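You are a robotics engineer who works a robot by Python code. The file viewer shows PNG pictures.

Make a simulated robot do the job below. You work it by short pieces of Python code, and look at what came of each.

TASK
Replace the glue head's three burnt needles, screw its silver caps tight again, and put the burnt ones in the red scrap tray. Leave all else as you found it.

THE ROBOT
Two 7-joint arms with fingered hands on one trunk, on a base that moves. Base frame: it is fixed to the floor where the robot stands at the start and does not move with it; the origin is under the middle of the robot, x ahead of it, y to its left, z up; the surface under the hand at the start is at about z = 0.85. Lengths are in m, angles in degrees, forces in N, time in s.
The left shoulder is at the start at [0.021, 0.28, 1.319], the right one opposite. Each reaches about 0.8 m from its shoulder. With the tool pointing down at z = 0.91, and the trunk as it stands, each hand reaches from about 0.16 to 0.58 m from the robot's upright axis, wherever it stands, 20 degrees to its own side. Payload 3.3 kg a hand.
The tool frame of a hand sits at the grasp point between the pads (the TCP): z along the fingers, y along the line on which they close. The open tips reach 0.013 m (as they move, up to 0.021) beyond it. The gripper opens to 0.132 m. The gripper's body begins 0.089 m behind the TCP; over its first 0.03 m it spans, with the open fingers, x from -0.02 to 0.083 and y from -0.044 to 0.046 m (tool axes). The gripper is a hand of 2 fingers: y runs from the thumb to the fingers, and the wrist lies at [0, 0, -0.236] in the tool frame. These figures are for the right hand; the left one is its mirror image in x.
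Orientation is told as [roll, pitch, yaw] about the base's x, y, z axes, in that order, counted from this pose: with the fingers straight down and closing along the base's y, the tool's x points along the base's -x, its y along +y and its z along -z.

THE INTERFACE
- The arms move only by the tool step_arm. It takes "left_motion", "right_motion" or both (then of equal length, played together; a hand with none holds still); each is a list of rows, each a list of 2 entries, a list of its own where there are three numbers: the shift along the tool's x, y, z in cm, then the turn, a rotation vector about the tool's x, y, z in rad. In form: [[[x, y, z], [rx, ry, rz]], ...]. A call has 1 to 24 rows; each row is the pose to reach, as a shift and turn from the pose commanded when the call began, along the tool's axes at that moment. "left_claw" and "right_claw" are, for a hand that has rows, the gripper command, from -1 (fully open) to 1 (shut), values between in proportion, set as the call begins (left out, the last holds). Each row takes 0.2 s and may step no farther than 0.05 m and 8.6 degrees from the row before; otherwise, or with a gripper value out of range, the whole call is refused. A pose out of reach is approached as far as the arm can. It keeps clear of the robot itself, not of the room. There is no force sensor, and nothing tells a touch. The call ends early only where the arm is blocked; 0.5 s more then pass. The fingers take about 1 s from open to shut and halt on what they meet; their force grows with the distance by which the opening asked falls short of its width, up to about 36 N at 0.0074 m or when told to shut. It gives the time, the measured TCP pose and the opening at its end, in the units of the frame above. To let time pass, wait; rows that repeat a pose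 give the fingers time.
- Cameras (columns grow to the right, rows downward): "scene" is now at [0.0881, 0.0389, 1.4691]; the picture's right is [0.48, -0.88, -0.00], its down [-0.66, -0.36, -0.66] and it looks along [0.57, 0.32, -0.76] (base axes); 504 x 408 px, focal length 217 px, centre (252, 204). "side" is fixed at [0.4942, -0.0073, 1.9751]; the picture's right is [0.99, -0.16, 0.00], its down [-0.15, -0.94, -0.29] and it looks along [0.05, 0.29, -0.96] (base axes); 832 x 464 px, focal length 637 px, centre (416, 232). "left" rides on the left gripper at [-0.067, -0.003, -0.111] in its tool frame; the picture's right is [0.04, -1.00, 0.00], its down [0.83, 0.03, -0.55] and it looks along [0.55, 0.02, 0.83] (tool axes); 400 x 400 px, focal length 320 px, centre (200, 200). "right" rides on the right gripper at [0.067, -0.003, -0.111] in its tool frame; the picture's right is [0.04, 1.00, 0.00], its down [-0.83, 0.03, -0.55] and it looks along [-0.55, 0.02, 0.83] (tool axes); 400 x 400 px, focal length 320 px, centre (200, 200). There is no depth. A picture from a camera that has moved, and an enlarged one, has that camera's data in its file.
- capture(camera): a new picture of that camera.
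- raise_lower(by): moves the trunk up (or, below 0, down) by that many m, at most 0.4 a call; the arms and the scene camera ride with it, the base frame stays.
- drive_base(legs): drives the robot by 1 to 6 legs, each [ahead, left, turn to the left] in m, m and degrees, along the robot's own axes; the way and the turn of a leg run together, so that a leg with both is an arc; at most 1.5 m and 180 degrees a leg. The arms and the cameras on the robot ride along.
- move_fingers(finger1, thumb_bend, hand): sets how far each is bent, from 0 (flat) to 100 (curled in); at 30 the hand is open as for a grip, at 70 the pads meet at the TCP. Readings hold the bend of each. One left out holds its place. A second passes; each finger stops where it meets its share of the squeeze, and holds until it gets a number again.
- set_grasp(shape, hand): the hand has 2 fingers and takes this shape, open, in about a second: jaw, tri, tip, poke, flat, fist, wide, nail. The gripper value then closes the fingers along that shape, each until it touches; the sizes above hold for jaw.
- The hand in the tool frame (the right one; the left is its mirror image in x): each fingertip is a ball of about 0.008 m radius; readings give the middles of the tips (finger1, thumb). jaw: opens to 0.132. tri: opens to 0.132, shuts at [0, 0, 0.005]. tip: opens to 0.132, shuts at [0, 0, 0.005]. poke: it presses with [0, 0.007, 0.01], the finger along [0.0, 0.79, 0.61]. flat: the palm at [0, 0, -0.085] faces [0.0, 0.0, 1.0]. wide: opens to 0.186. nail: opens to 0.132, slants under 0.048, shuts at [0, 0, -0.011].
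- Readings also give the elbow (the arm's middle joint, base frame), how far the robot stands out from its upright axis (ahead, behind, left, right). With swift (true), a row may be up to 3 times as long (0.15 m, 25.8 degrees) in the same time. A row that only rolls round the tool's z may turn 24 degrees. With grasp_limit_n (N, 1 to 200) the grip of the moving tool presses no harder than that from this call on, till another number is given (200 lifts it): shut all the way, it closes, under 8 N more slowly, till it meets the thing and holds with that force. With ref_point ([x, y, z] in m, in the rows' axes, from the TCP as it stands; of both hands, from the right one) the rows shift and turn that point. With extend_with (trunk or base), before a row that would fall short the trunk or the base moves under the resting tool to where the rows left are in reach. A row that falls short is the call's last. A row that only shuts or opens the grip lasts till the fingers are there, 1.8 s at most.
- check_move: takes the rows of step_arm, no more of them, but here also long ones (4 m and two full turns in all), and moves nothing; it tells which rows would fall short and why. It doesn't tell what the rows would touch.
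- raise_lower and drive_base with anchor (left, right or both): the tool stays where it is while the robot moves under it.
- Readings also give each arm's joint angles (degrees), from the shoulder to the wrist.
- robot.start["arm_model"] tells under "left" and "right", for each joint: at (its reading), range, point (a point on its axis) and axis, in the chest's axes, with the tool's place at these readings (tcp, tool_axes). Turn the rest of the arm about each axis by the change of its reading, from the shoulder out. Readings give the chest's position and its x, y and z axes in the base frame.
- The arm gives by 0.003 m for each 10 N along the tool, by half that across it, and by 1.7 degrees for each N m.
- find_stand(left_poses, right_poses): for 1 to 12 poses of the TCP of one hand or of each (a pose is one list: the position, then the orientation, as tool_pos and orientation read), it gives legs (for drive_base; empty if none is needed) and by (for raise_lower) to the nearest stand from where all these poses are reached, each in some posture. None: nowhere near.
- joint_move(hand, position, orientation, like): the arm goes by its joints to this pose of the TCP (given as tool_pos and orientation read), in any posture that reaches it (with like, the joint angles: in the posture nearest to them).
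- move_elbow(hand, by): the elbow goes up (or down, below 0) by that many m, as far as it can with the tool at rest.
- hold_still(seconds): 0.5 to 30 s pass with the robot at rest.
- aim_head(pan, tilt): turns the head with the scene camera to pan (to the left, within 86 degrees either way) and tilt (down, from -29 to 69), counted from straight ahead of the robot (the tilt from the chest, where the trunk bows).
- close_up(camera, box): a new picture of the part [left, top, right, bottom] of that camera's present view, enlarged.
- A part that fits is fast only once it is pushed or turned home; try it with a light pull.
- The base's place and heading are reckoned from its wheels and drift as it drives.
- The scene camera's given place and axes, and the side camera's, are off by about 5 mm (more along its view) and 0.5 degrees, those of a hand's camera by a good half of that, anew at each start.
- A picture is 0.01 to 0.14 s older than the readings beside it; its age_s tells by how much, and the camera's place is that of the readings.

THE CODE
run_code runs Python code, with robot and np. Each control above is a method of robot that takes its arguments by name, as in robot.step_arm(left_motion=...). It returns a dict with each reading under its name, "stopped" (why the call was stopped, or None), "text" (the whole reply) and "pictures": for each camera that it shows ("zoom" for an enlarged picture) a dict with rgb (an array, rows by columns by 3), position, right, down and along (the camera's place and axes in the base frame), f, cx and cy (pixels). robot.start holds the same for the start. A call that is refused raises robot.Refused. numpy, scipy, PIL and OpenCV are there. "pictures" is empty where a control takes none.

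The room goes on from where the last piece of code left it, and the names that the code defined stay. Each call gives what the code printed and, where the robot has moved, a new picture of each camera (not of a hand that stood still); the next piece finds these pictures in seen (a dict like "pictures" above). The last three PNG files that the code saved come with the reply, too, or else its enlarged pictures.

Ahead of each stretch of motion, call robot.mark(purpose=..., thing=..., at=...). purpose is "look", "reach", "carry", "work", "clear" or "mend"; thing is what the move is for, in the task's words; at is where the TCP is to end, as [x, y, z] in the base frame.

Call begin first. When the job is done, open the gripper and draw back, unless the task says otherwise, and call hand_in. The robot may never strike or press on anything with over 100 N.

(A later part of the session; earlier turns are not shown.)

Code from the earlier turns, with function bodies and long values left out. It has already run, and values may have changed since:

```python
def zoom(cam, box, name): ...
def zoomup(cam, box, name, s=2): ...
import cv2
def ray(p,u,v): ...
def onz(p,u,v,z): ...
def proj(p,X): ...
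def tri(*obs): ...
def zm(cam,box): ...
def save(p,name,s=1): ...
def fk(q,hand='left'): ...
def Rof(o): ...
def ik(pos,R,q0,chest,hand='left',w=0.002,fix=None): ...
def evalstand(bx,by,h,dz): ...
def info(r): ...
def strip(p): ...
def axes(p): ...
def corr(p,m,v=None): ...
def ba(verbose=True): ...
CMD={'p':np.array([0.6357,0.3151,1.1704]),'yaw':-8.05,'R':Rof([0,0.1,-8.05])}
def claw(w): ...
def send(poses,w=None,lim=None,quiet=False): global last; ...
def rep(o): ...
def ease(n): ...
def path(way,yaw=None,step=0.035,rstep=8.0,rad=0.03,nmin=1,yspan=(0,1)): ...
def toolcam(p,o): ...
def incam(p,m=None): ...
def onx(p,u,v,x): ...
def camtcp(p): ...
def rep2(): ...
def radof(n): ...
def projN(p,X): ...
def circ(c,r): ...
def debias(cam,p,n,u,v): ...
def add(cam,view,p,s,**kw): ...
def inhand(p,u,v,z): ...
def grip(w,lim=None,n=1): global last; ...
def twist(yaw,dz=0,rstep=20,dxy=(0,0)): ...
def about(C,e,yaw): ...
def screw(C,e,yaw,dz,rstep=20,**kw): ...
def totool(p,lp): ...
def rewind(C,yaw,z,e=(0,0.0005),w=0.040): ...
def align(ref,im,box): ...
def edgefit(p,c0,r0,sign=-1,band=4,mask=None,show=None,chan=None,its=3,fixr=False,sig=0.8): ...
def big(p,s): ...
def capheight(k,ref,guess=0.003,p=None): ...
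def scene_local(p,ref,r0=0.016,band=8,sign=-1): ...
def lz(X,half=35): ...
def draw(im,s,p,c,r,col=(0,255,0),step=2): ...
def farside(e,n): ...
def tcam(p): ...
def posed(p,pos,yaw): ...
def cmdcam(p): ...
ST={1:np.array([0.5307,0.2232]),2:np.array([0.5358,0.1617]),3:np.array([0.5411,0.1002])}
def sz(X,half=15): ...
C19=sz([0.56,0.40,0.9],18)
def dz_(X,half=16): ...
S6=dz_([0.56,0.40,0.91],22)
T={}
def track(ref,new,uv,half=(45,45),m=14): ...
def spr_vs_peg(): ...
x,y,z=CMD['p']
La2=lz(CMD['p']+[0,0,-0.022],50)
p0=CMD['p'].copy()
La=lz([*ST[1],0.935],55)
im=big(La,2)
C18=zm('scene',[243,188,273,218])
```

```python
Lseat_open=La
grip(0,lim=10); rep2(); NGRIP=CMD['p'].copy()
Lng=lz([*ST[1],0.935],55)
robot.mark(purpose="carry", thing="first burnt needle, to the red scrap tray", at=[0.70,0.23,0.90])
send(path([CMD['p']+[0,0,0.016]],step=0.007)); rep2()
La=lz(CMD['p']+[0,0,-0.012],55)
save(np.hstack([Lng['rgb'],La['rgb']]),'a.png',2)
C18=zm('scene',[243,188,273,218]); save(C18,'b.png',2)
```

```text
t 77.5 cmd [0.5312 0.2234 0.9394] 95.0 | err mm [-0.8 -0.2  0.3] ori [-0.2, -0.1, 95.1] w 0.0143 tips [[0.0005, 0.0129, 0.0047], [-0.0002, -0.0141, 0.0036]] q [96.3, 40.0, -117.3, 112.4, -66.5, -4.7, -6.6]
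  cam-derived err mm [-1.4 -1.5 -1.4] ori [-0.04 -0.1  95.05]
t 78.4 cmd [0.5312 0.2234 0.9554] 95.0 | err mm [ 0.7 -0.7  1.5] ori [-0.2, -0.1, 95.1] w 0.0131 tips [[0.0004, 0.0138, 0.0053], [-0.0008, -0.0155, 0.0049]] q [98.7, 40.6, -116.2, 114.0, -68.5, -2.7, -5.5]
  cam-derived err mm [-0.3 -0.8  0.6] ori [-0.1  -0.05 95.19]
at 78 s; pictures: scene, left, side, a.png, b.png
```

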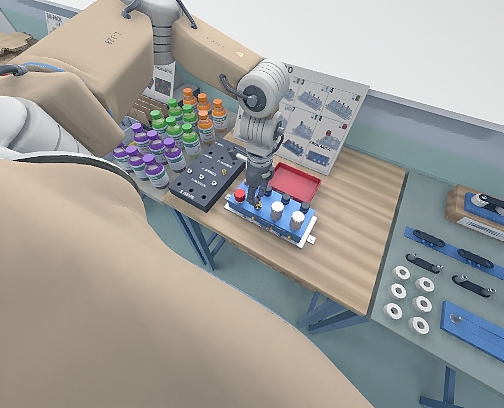

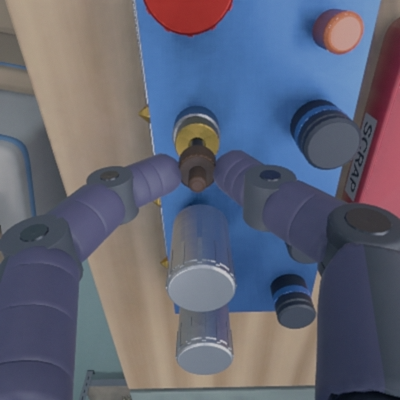

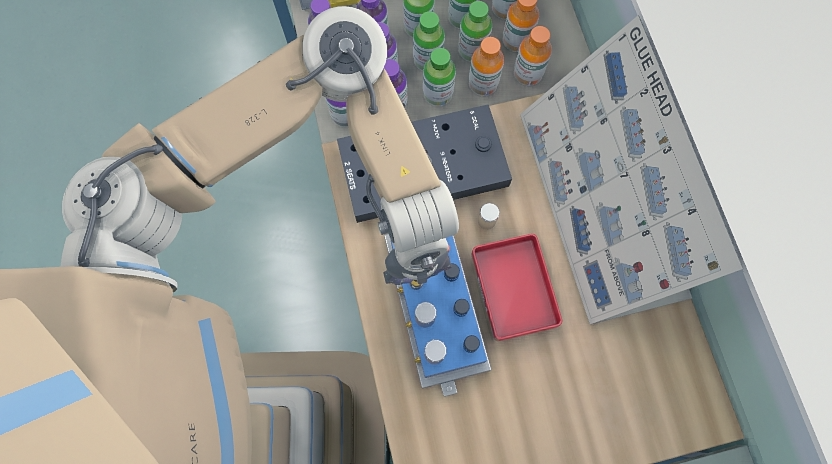

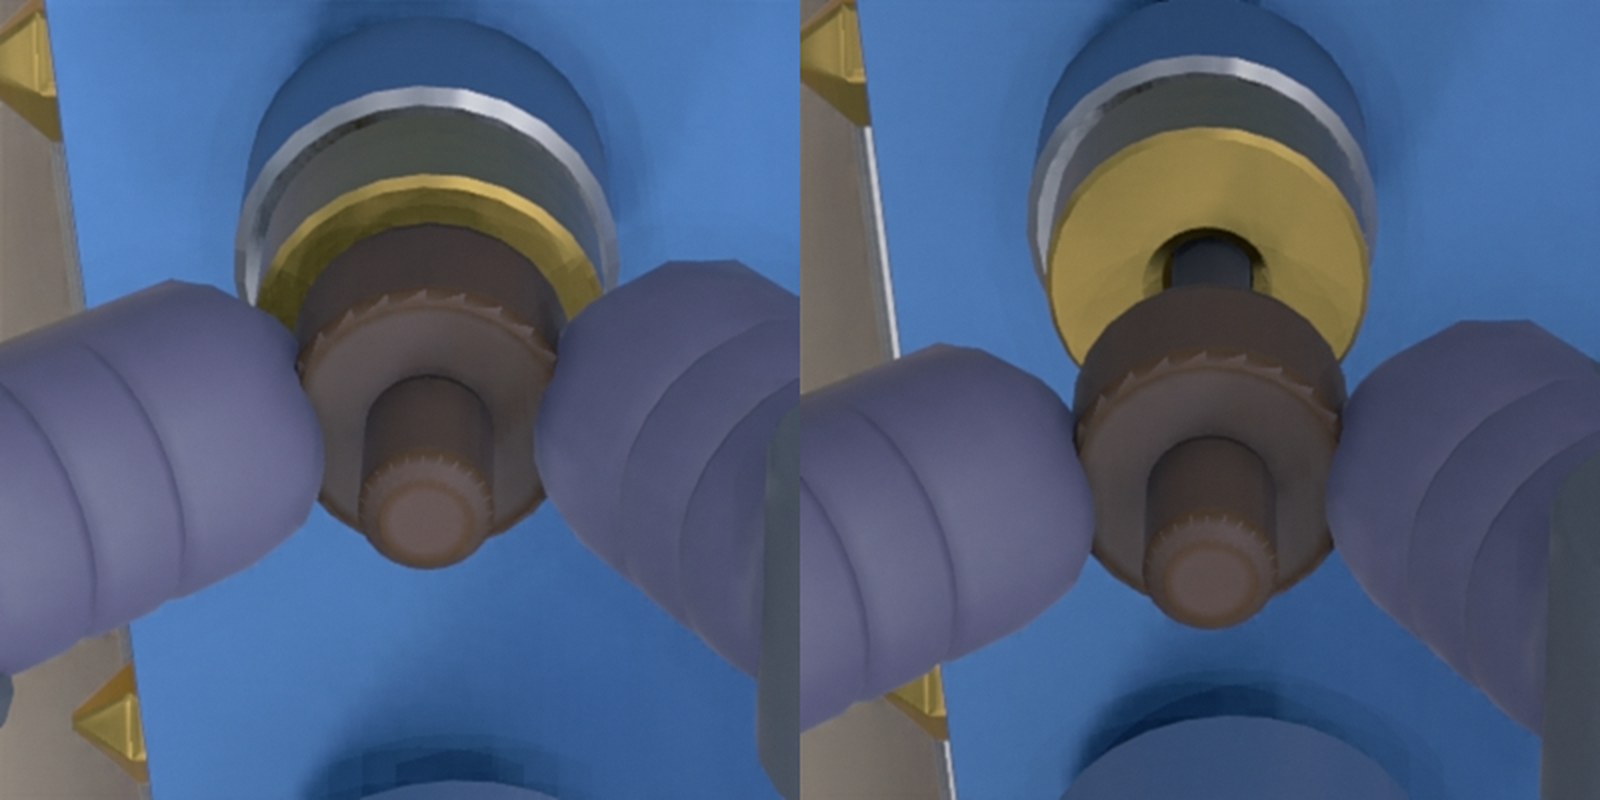

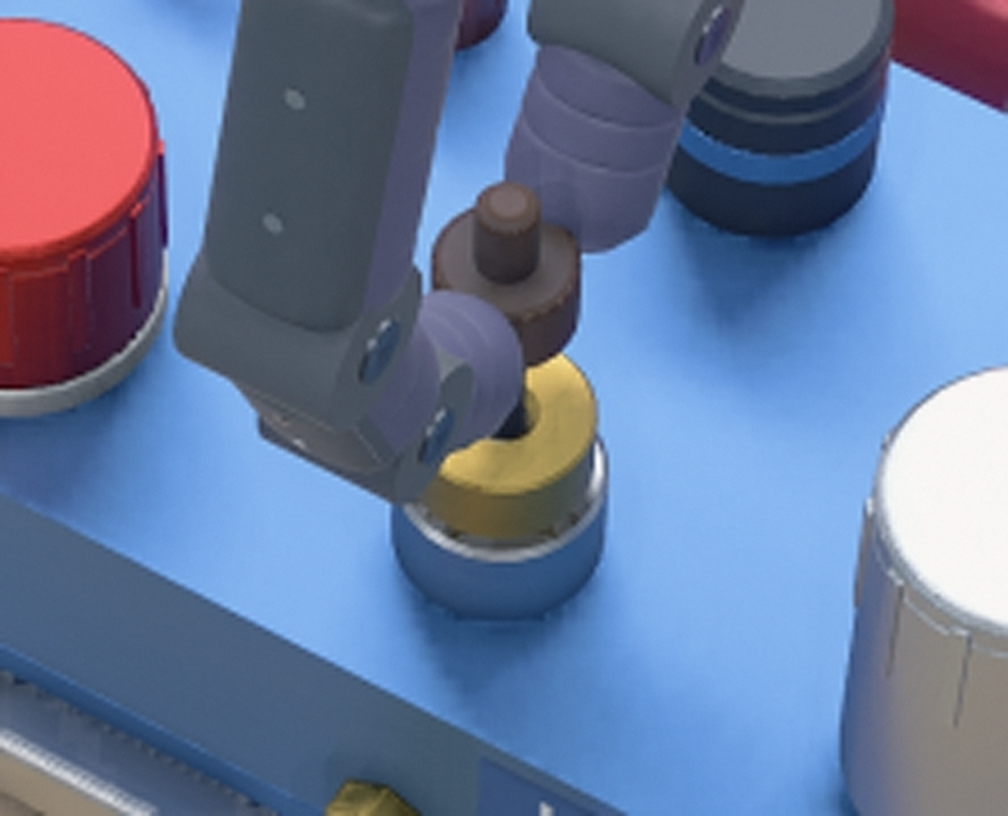

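```python
send(path([CMD['p']+[0,0,0.022]],step=0.008)); rep2()
La=lz(CMD['p']+[0,0,-0.022],55); Lout=La; OUTP=CMD['p'].copy()
save(La,'a.png',2)
C18=zm('scene',[243,185,273,215]); save(C18,'b.png',2); Cout=C18
```

```text
t 79.5 cmd [0.5312 0.2234 0.9774] 95.0 | err mm [0.  1.1 1.7] ori [-0.1, 0.0, 95.1] w 0.0131 tips [[0.0004, 0.0138, 0.0053], [-0.0008, -0.0155, 0.0049]] q [101.7, 41.5, -114.7, 115.8, -70.9, 0.0, -4.4]
  cam-derived err mm [-1.2 -0.2  0.7] ori [-0.03 -0.   95.17]
at 80 s; pictures: scene, left, side, a.png, b.png
```

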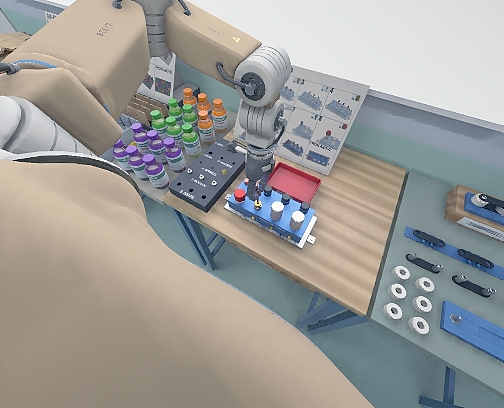

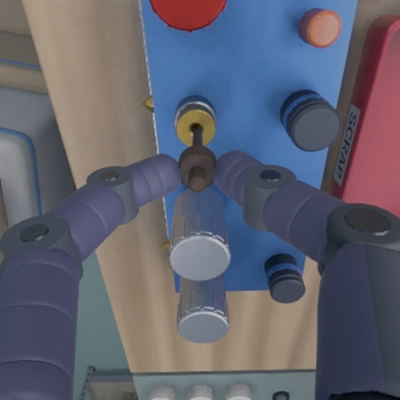

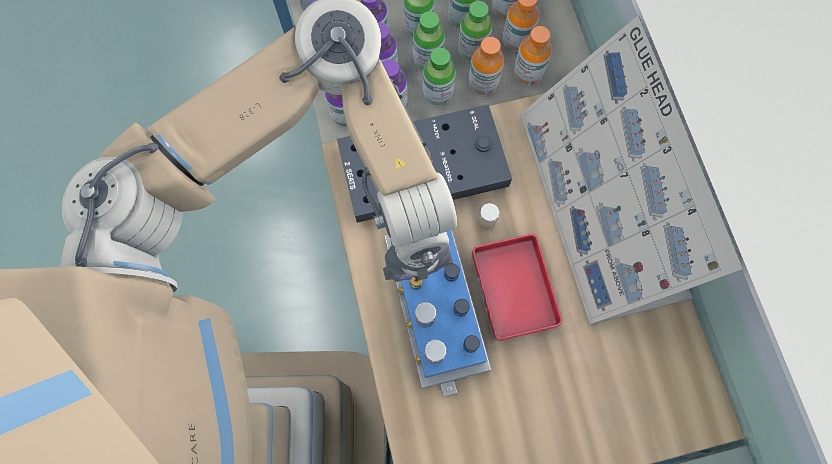

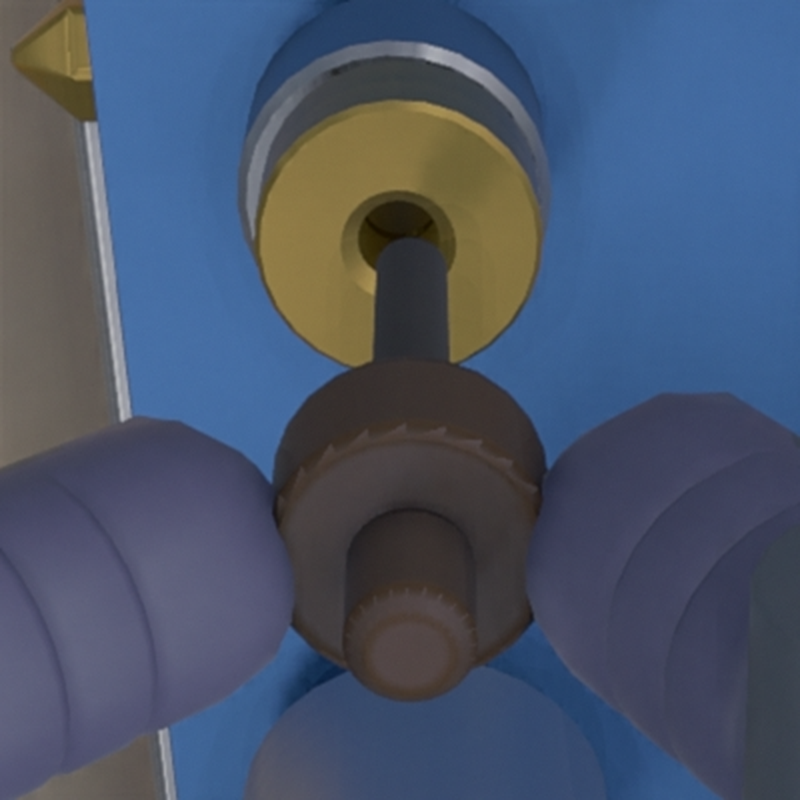

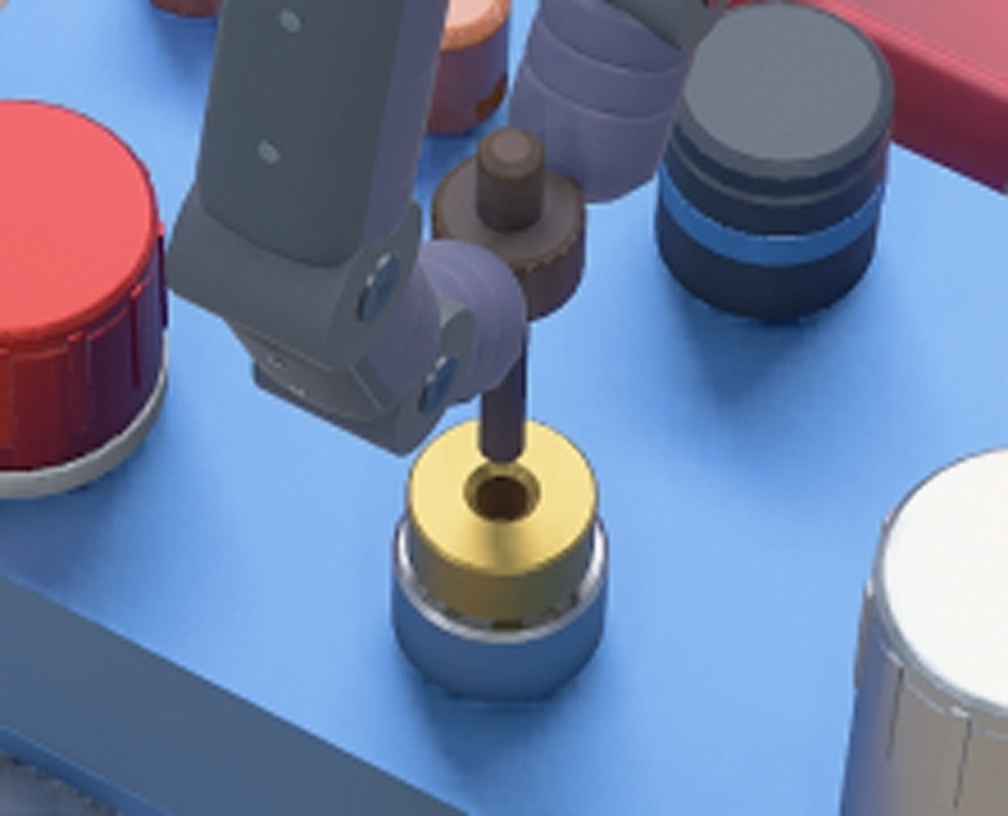

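```python
send(path([[0.545,0.223,0.995],[0.70,0.205,0.985],[0.70,0.205,0.8975]],rad=[0.015,0.045])); rep2()
Lf=zm('left',[0,0,400,400]); save(Lf,'a.png',2)
C21=sz([0.70,0.205,0.87],25); save(C21,'b.png',1.5)
S8=dz_([*ST[1],0.925],14); save(S8,'c.png')
```

```text
t 82.0 cmd [0.7    0.205  0.8975] 95.0 | err mm [ 1.8 -0.8  3.9] ori [-0.1, -0.1, 95.2] w 0.0139 tips [[-0.0004, 0.0132, 0.0048], [-0.0003, -0.0154, 0.0041]] q [85.6, 9.4, -129.0, 36.7, -59.6, 27.3, -40.4]
  cam-derived err mm [-0.5 -1.3  3. ] ori [-0.1  -0.11 95.06]
at 82 s; pictures: scene, left, side, a.png, b.png, c.png
```

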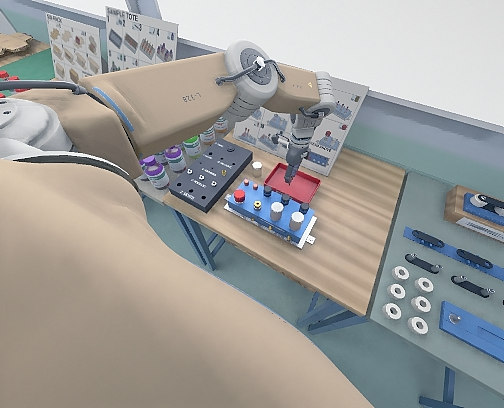

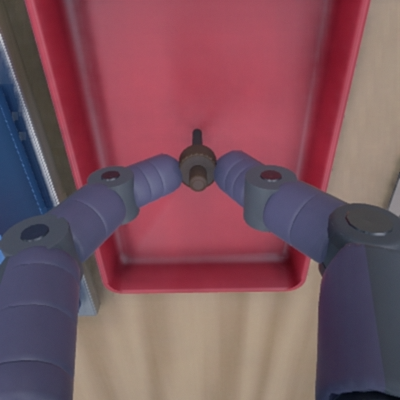

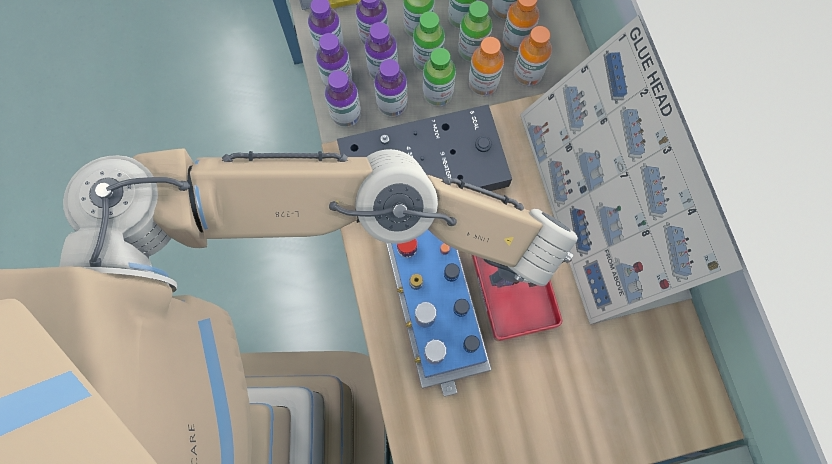

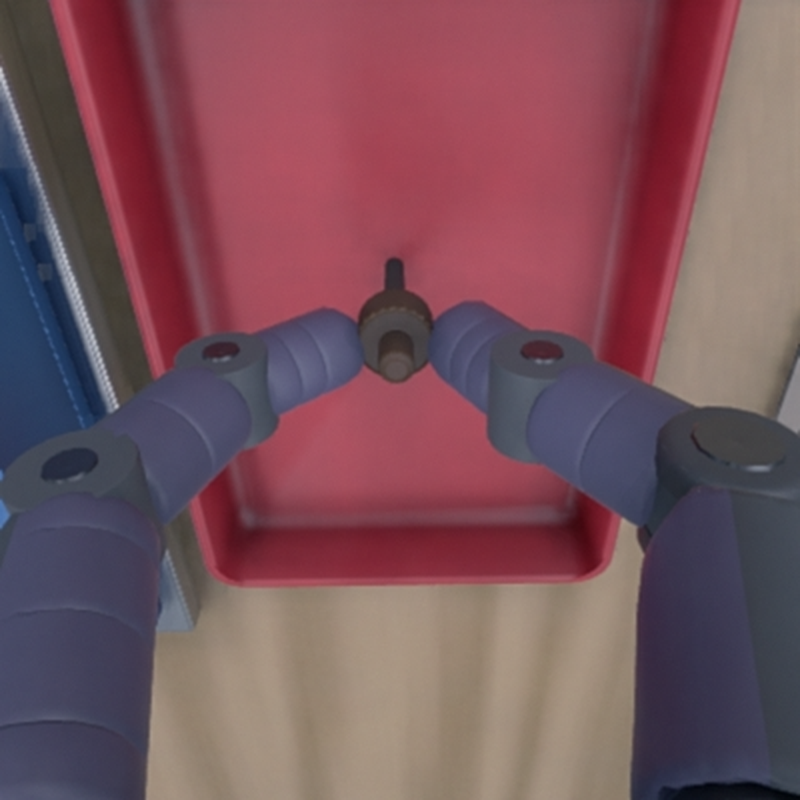

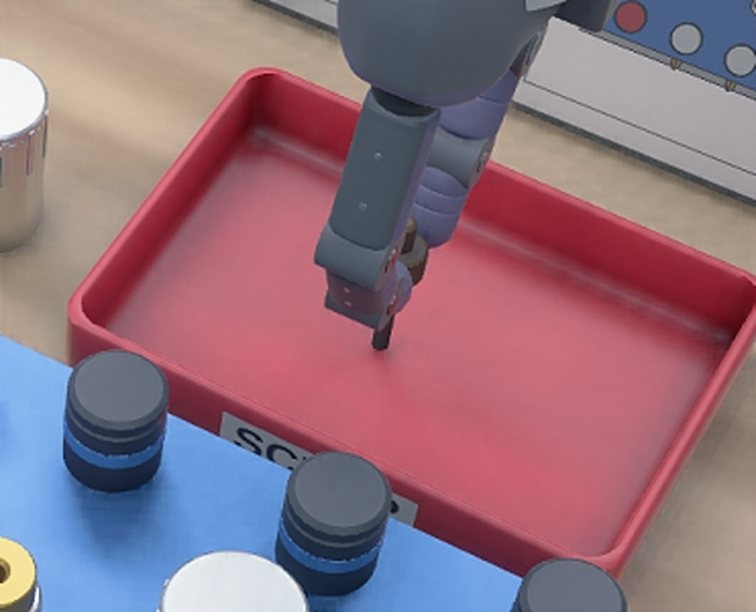

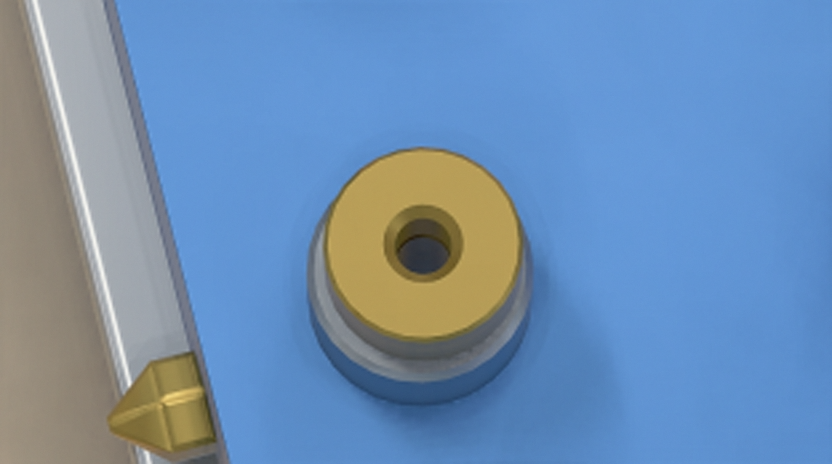

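```python
robot.mark(purpose="clear", thing="first burnt needle", at=[0.70,0.205,0.93])
p0=CMD['p'].copy()
send([(p0+[0,0,0.002],95),(p0+[0,0,0.004],95),(p0+[0,0,0.008],95)],w=0.034)
save(zm('left',[0,0,400,400]),'c.png',1.5)
N3=np.array([0.5257,0.3958])
robot.mark(purpose="reach", thing="first new needle", at=[N3[0],N3[1],0.903])
send(path([[0.70,0.205,0.975],[N3[0],N3[1],0.985],[N3[0],N3[1],0.93]],rad=[0.04,0.04]),w=0.028); rep2()
La=lz([*N3,0.90],50); im=big(La,2)
for z,r_ in [(0.9112,0.002),(0.9,0.008),(0.891,0.008)]: draw(im,2,La,[*CMD['p'][:2],z],r_)
save(im,'a.png')
S9=dz_([0.54,0.40,0.91],22); save(S9,'b.png',1.5)
```

```text
t 83.7 cmd [0.7    0.205  0.9055] 95 | err mm [0.1 0.8 2.1] ori [-0.1, -0.1, 95.2] w 0.0336 tips [[0.0003, 0.0254, 0.0046], [0.0001, -0.0259, 0.0047]] q [86.9, 11.2, -127.2, 40.1, -60.6, 25.2, -40.0]
t 87.7 cmd [0.5257 0.3958 0.93  ] 95.0 | err mm [-0.9 -1.   1.3] ori [-0.1, 0.0, 95.2] w 0.026 tips [[-0.0006, 0.0219, 0.0053], [-0.0003, -0.0225, 0.0049]] q [101.1, 68.2, -124.7, 106.3, -65.0, -3.1, -40.8]
  cam-derived err mm [-1.2 -1.6  0.2] ori [-0.   -0.01 95.13]
at 88 s; pictures: scene, left, side, c.png, a.png, b.png
```

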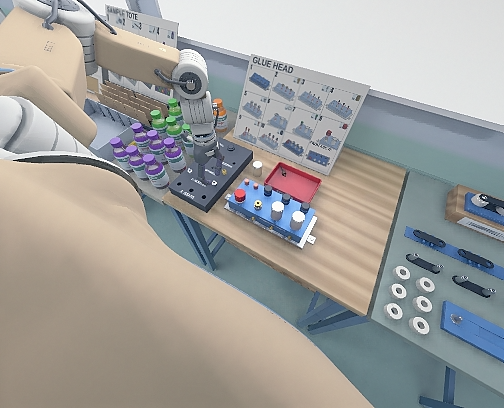

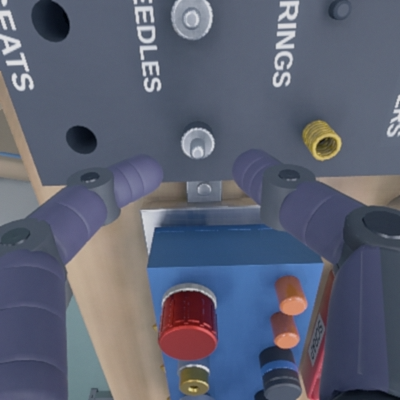

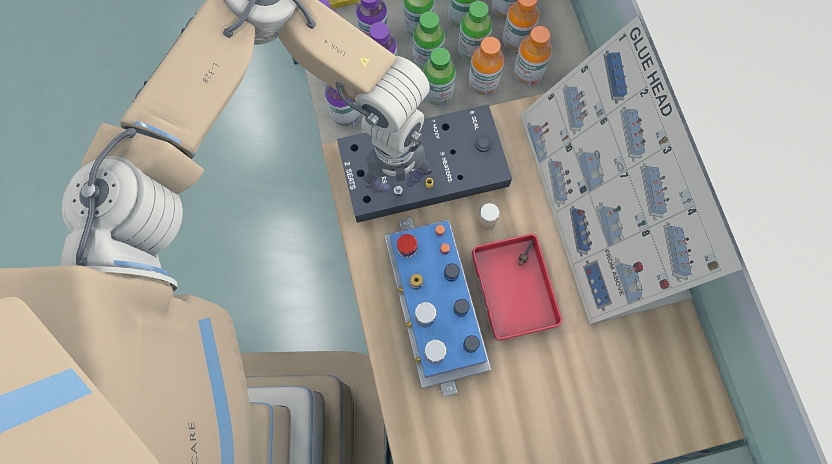

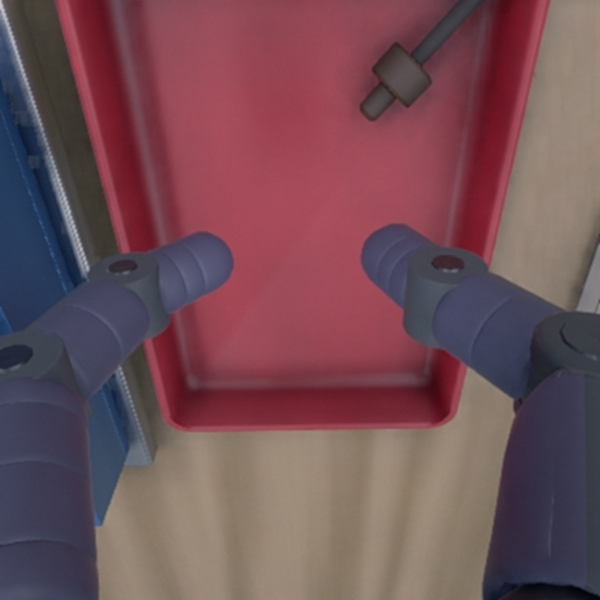

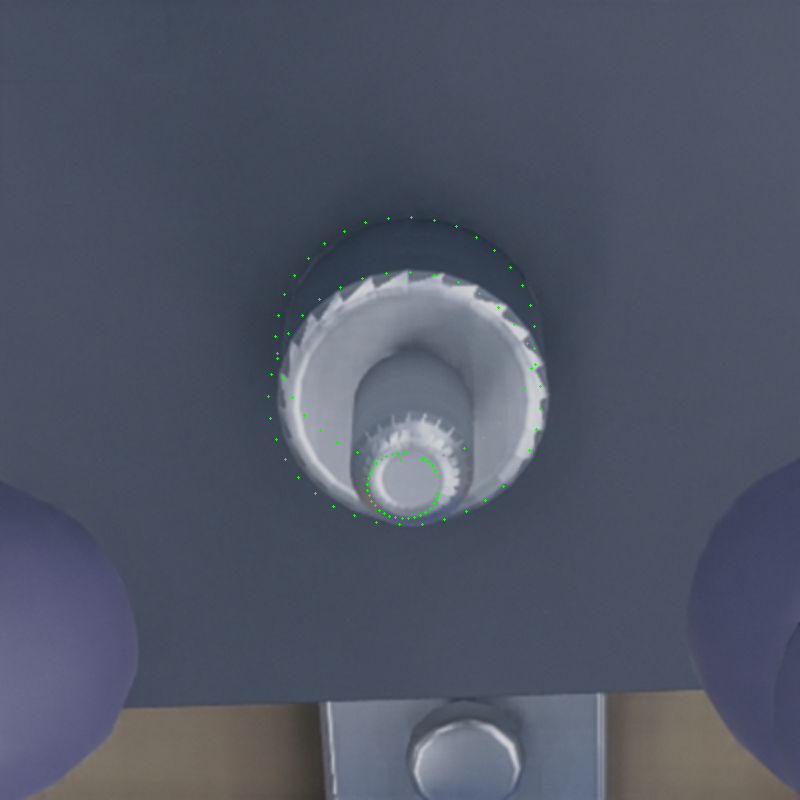

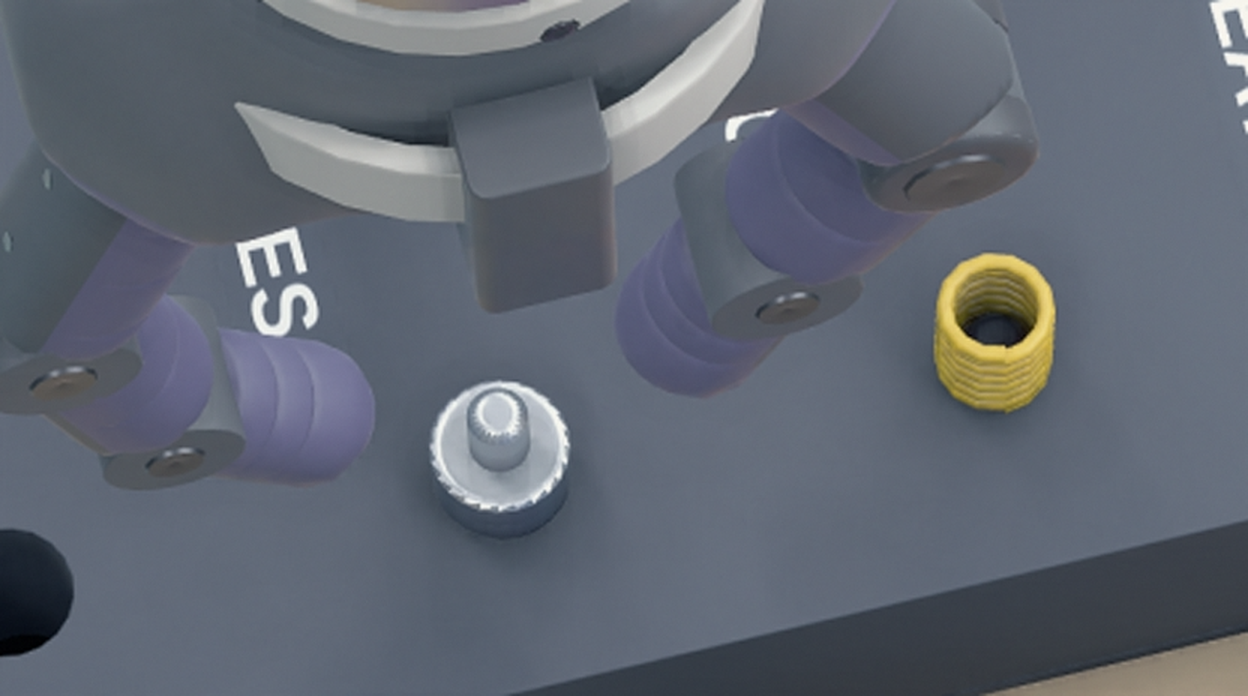

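```python
send(path([[N3[0]+0.0003,N3[1],0.9028]],step=0.011)); rep2()
La=lz([*N3,0.90],55); im=big(La,2)
for z,r_ in [(0.9112,0.002),(0.9,0.008),(0.891,0.008)]: draw(im,2,La,[*CMD['p'][:2],z],r_)
save(im,'a.png')
S9=dz_([0.54,0.40,0.91],22); save(S9,'b.png',1.5)
save(sz([*N3,0.9],14),'c.png',2)
```

```text
t 88.9 cmd [0.526  0.3958 0.9028] 95.0 | err mm [ 0.3 -0.1  2.2] ori [0.0, 0.0, 95.2] w 0.026 tips [[-0.0006, 0.0219, 0.0053], [-0.0003, -0.0225, 0.0049]] q [96.1, 66.5, -125.3, 103.2, -60.0, -4.5, -42.2]
  cam-derived err mm [-2.2 -0.9  0. ] ori [-0.05  0.03 94.93]
at 89 s; pictures: scene, left, side, a.png, b.png, c.png
```

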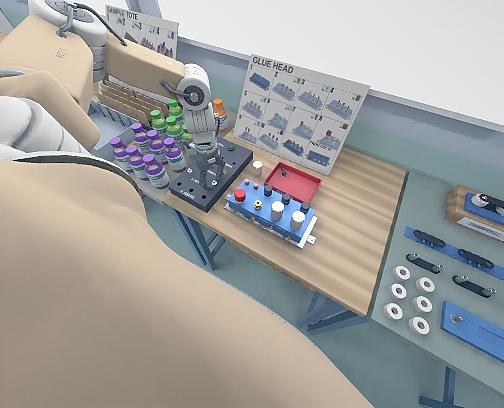

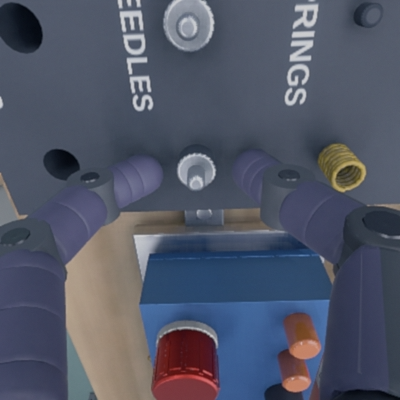

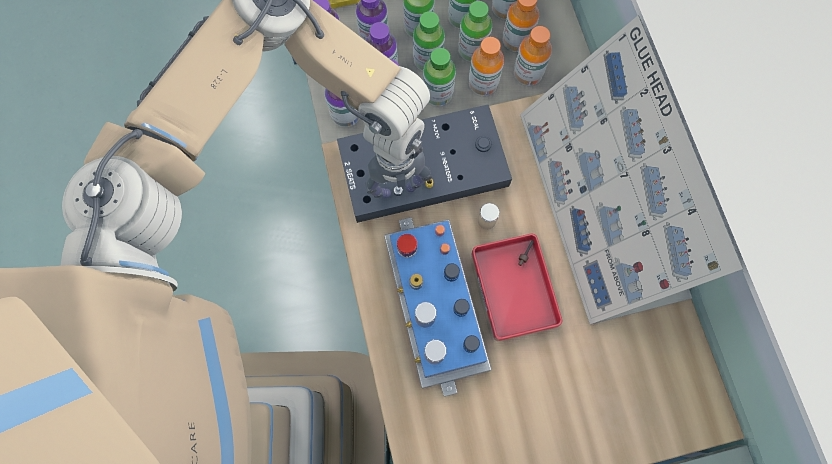

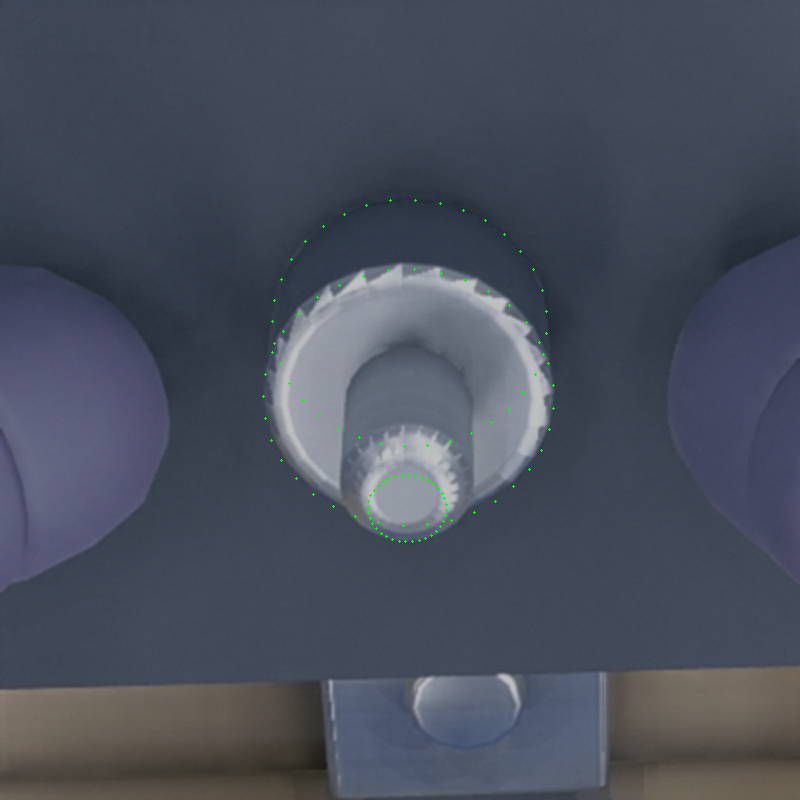

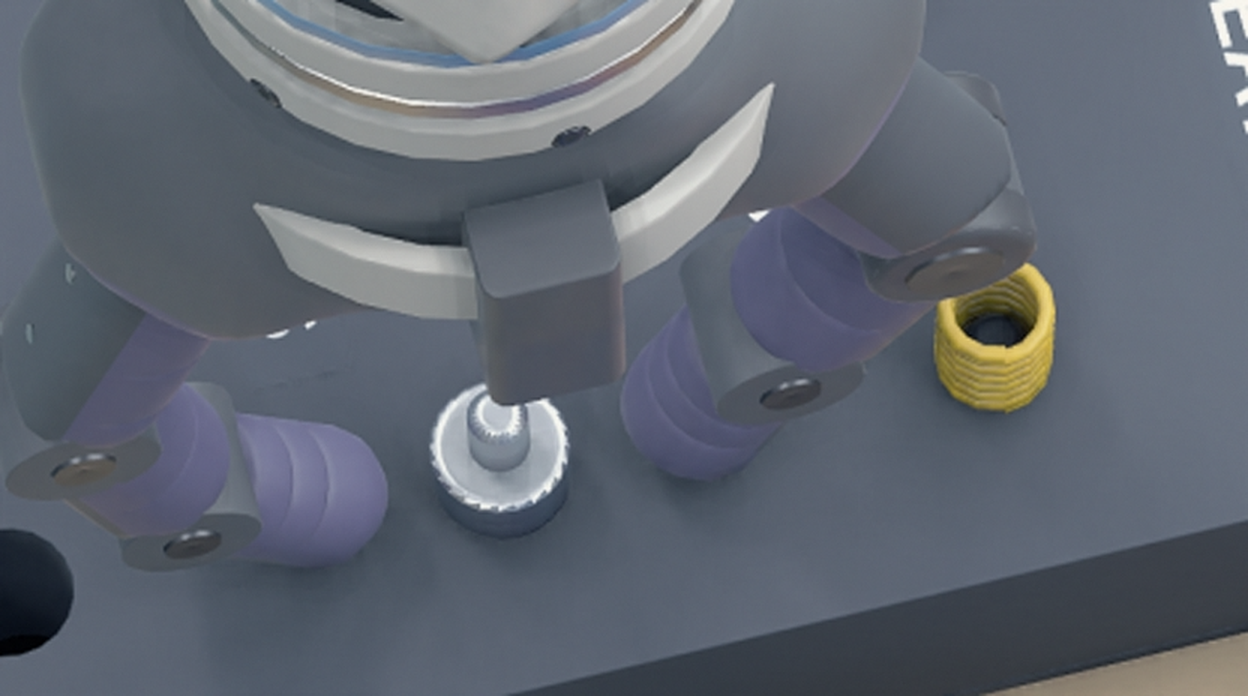

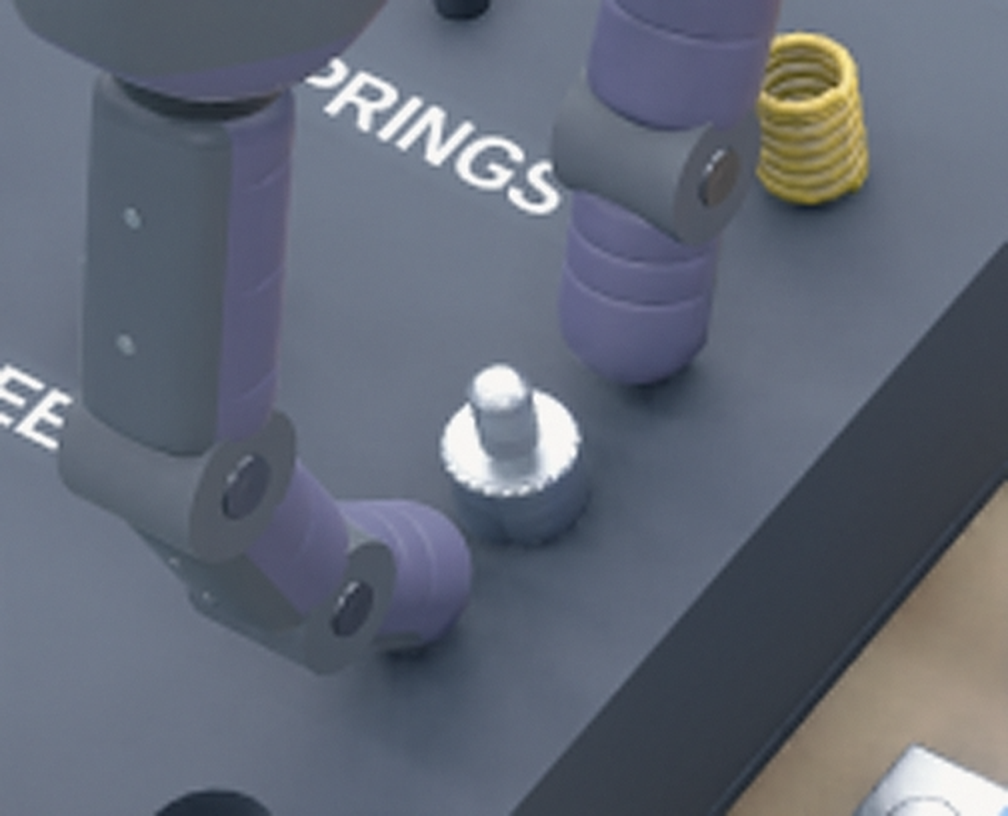

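```python
p1=CMD['p']+[-0.0002,0,-0.0008]
send([(p1,95)]*3,w=0,lim=10); rep2()
Lg=lz(CMD['p']+[0,0,-0.003],55)
robot.mark(purpose="carry", thing="first new needle, into its seat", at=[0.5312,0.2234,0.939])
send(path([CMD['p']+[0,0,0.042]],step=0.008)); rep2()
La=lz(CMD['p']+[0,0,-0.022],55)
save(np.hstack([Lg['rgb'],La['rgb']]),'a.png',2)
save(sz([*N3,0.915],14),'c.png',2)
```

```text
t 89.9 cmd [0.5258 0.3958 0.902 ] 95 | err mm [-0.9  0.1  2.7] ori [-0.1, 0.0, 95.2] w 0.0121 tips [[0.0008, 0.0145, 0.0051], [-0.0003, -0.0127, 0.0041]] q [95.9, 66.5, -125.3, 103.3, -59.9, -4.7, -42.1]
  cam-derived err mm [-3.  -1.5  1.5] ori [-0.03 -0.06 95.15]
t 91.7 cmd [0.5258 0.3958 0.944 ] 95.0 | err mm [-0.6 -1.1  2. ] ori [-0.1, 0.0, 95.2] w 0.0133 tips [[0.0008, 0.0145, 0.0051], [-0.0005, -0.0139, 0.0038]] q [102.5, 69.3, -122.5, 107.6, -68.4, -2.4, -40.3]
  cam-derived err mm [-1.8 -1.7  0.1] ori [ 0.11 -0.04 95.11]
at 92 s; pictures: scene, left, side, a.png, c.png
```

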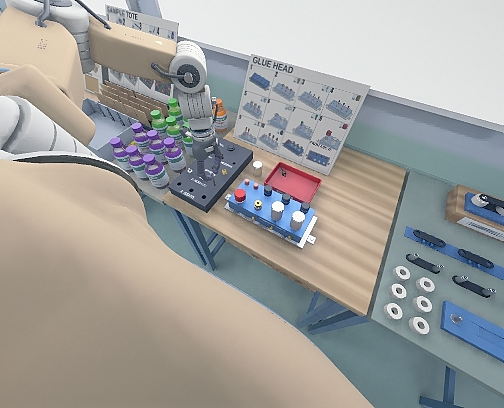

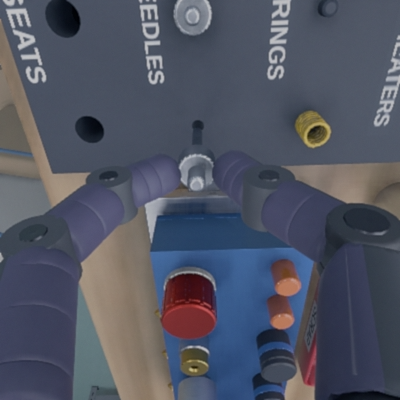

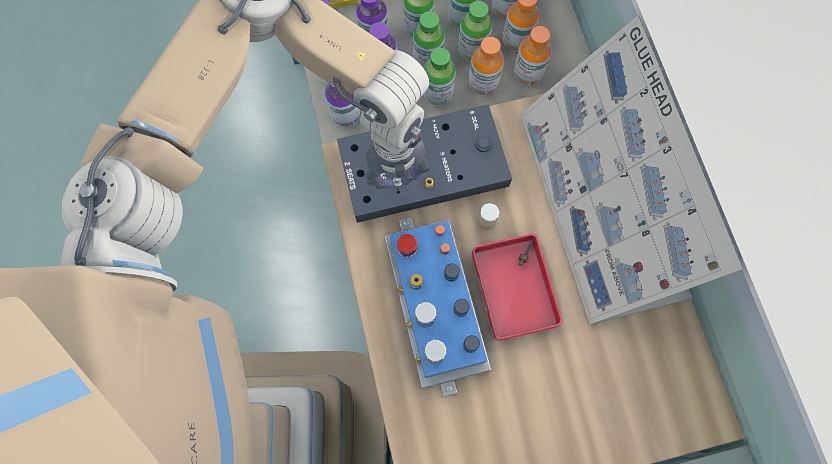

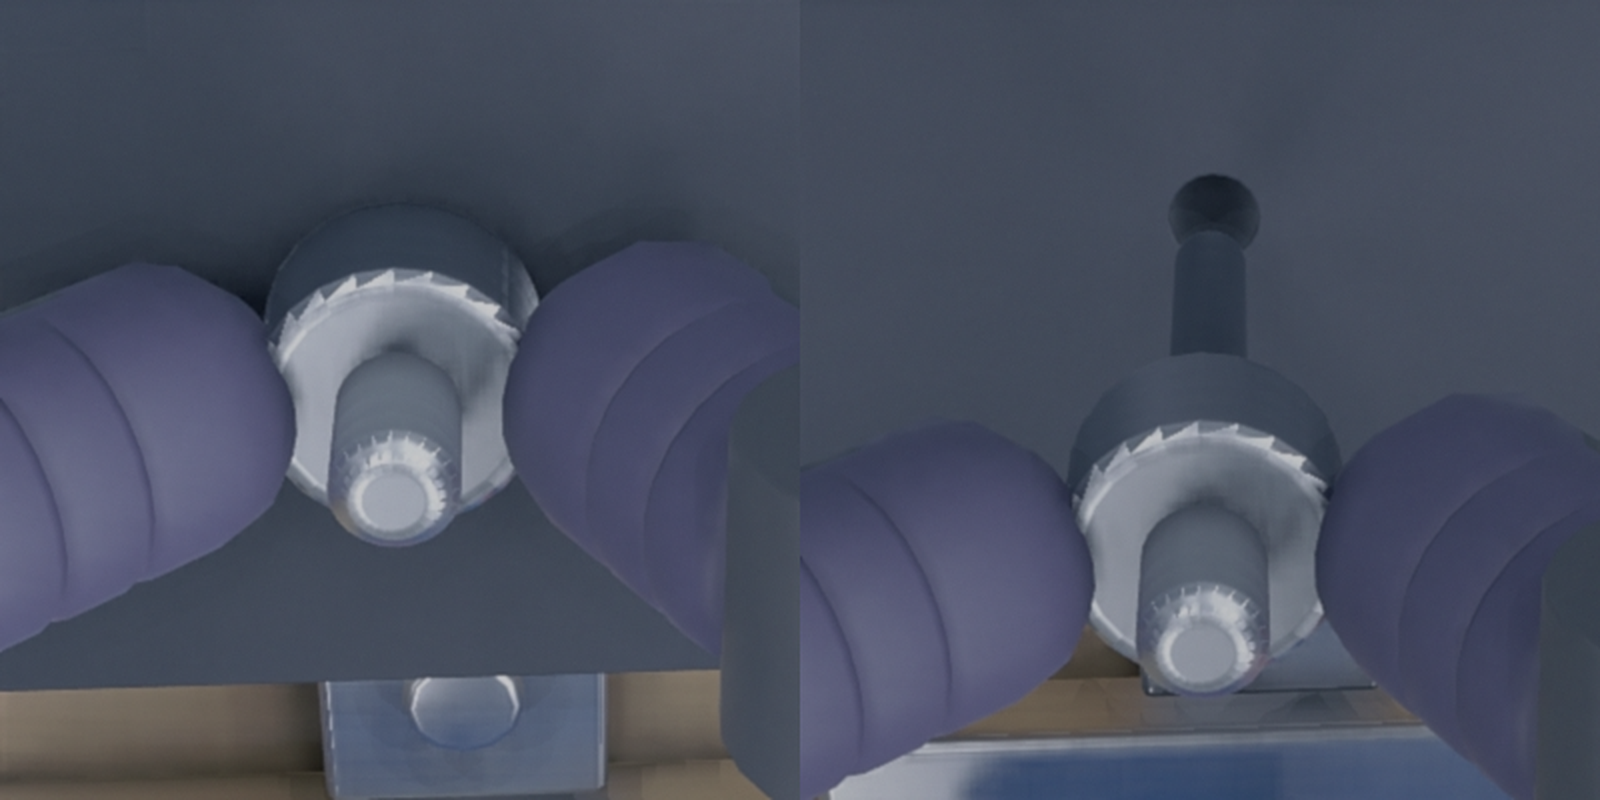

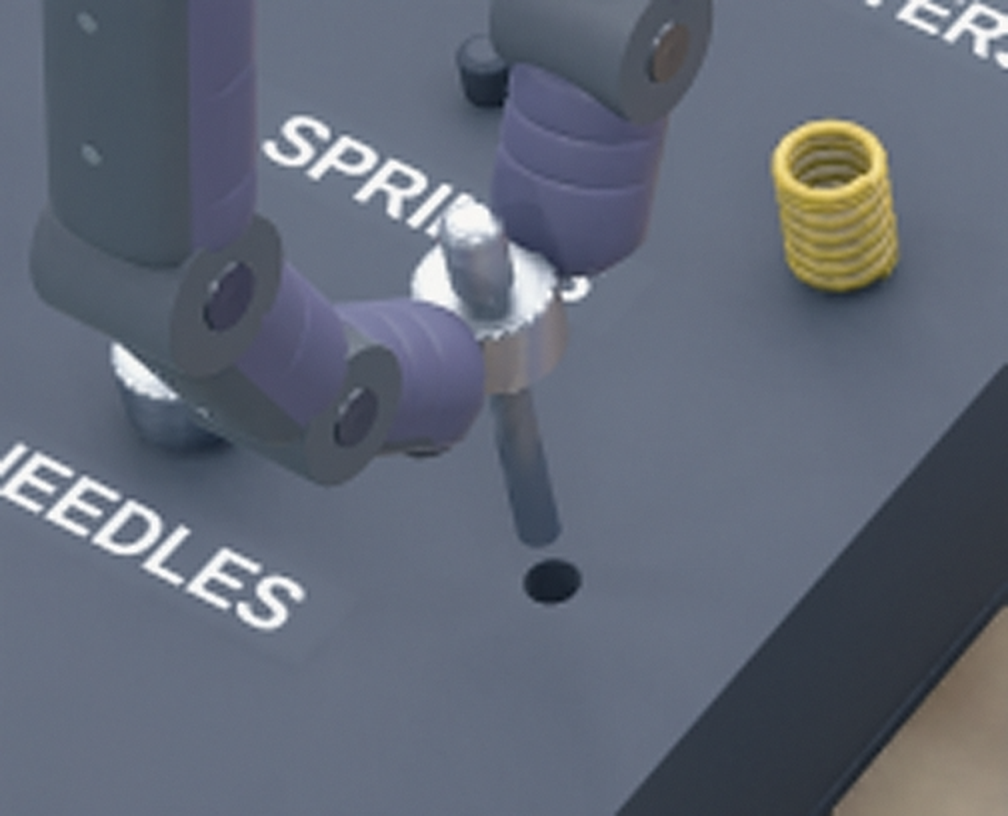

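```python
send(path([[N3[0],N3[1],0.995],[0.5308,0.2232,0.998],[0.5308,0.2232,0.974]],rad=[0.035,0.018],step=0.03)); rep2()
La=lz(CMD['p']+[0,0,-0.022],55); save(La,'a.png',2)
C18=zm('scene',[243,185,273,215]); save(C18,'b.png',2)
S8=dz_([*ST[1],0.925],14); save(S8,'c.png')
```

```text
t 94.7 cmd [0.5308 0.2232 0.974 ] 95.0 | err mm [1.8 1.2 2.2] ori [-0.1, -0.1, 95.2] w 0.0125 tips [[-0.0003, 0.0154, 0.0055], [-0.0005, -0.0139, 0.0038]] q [102.5, 40.8, -116.9, 115.5, -69.1, 0.1, -4.3]
  cam-derived err mm [0.3 1.1 0.2] ori [-0.02 -0.05 95.17]
at 95 s; pictures: scene, left, side, a.png, b.png, c.png
```

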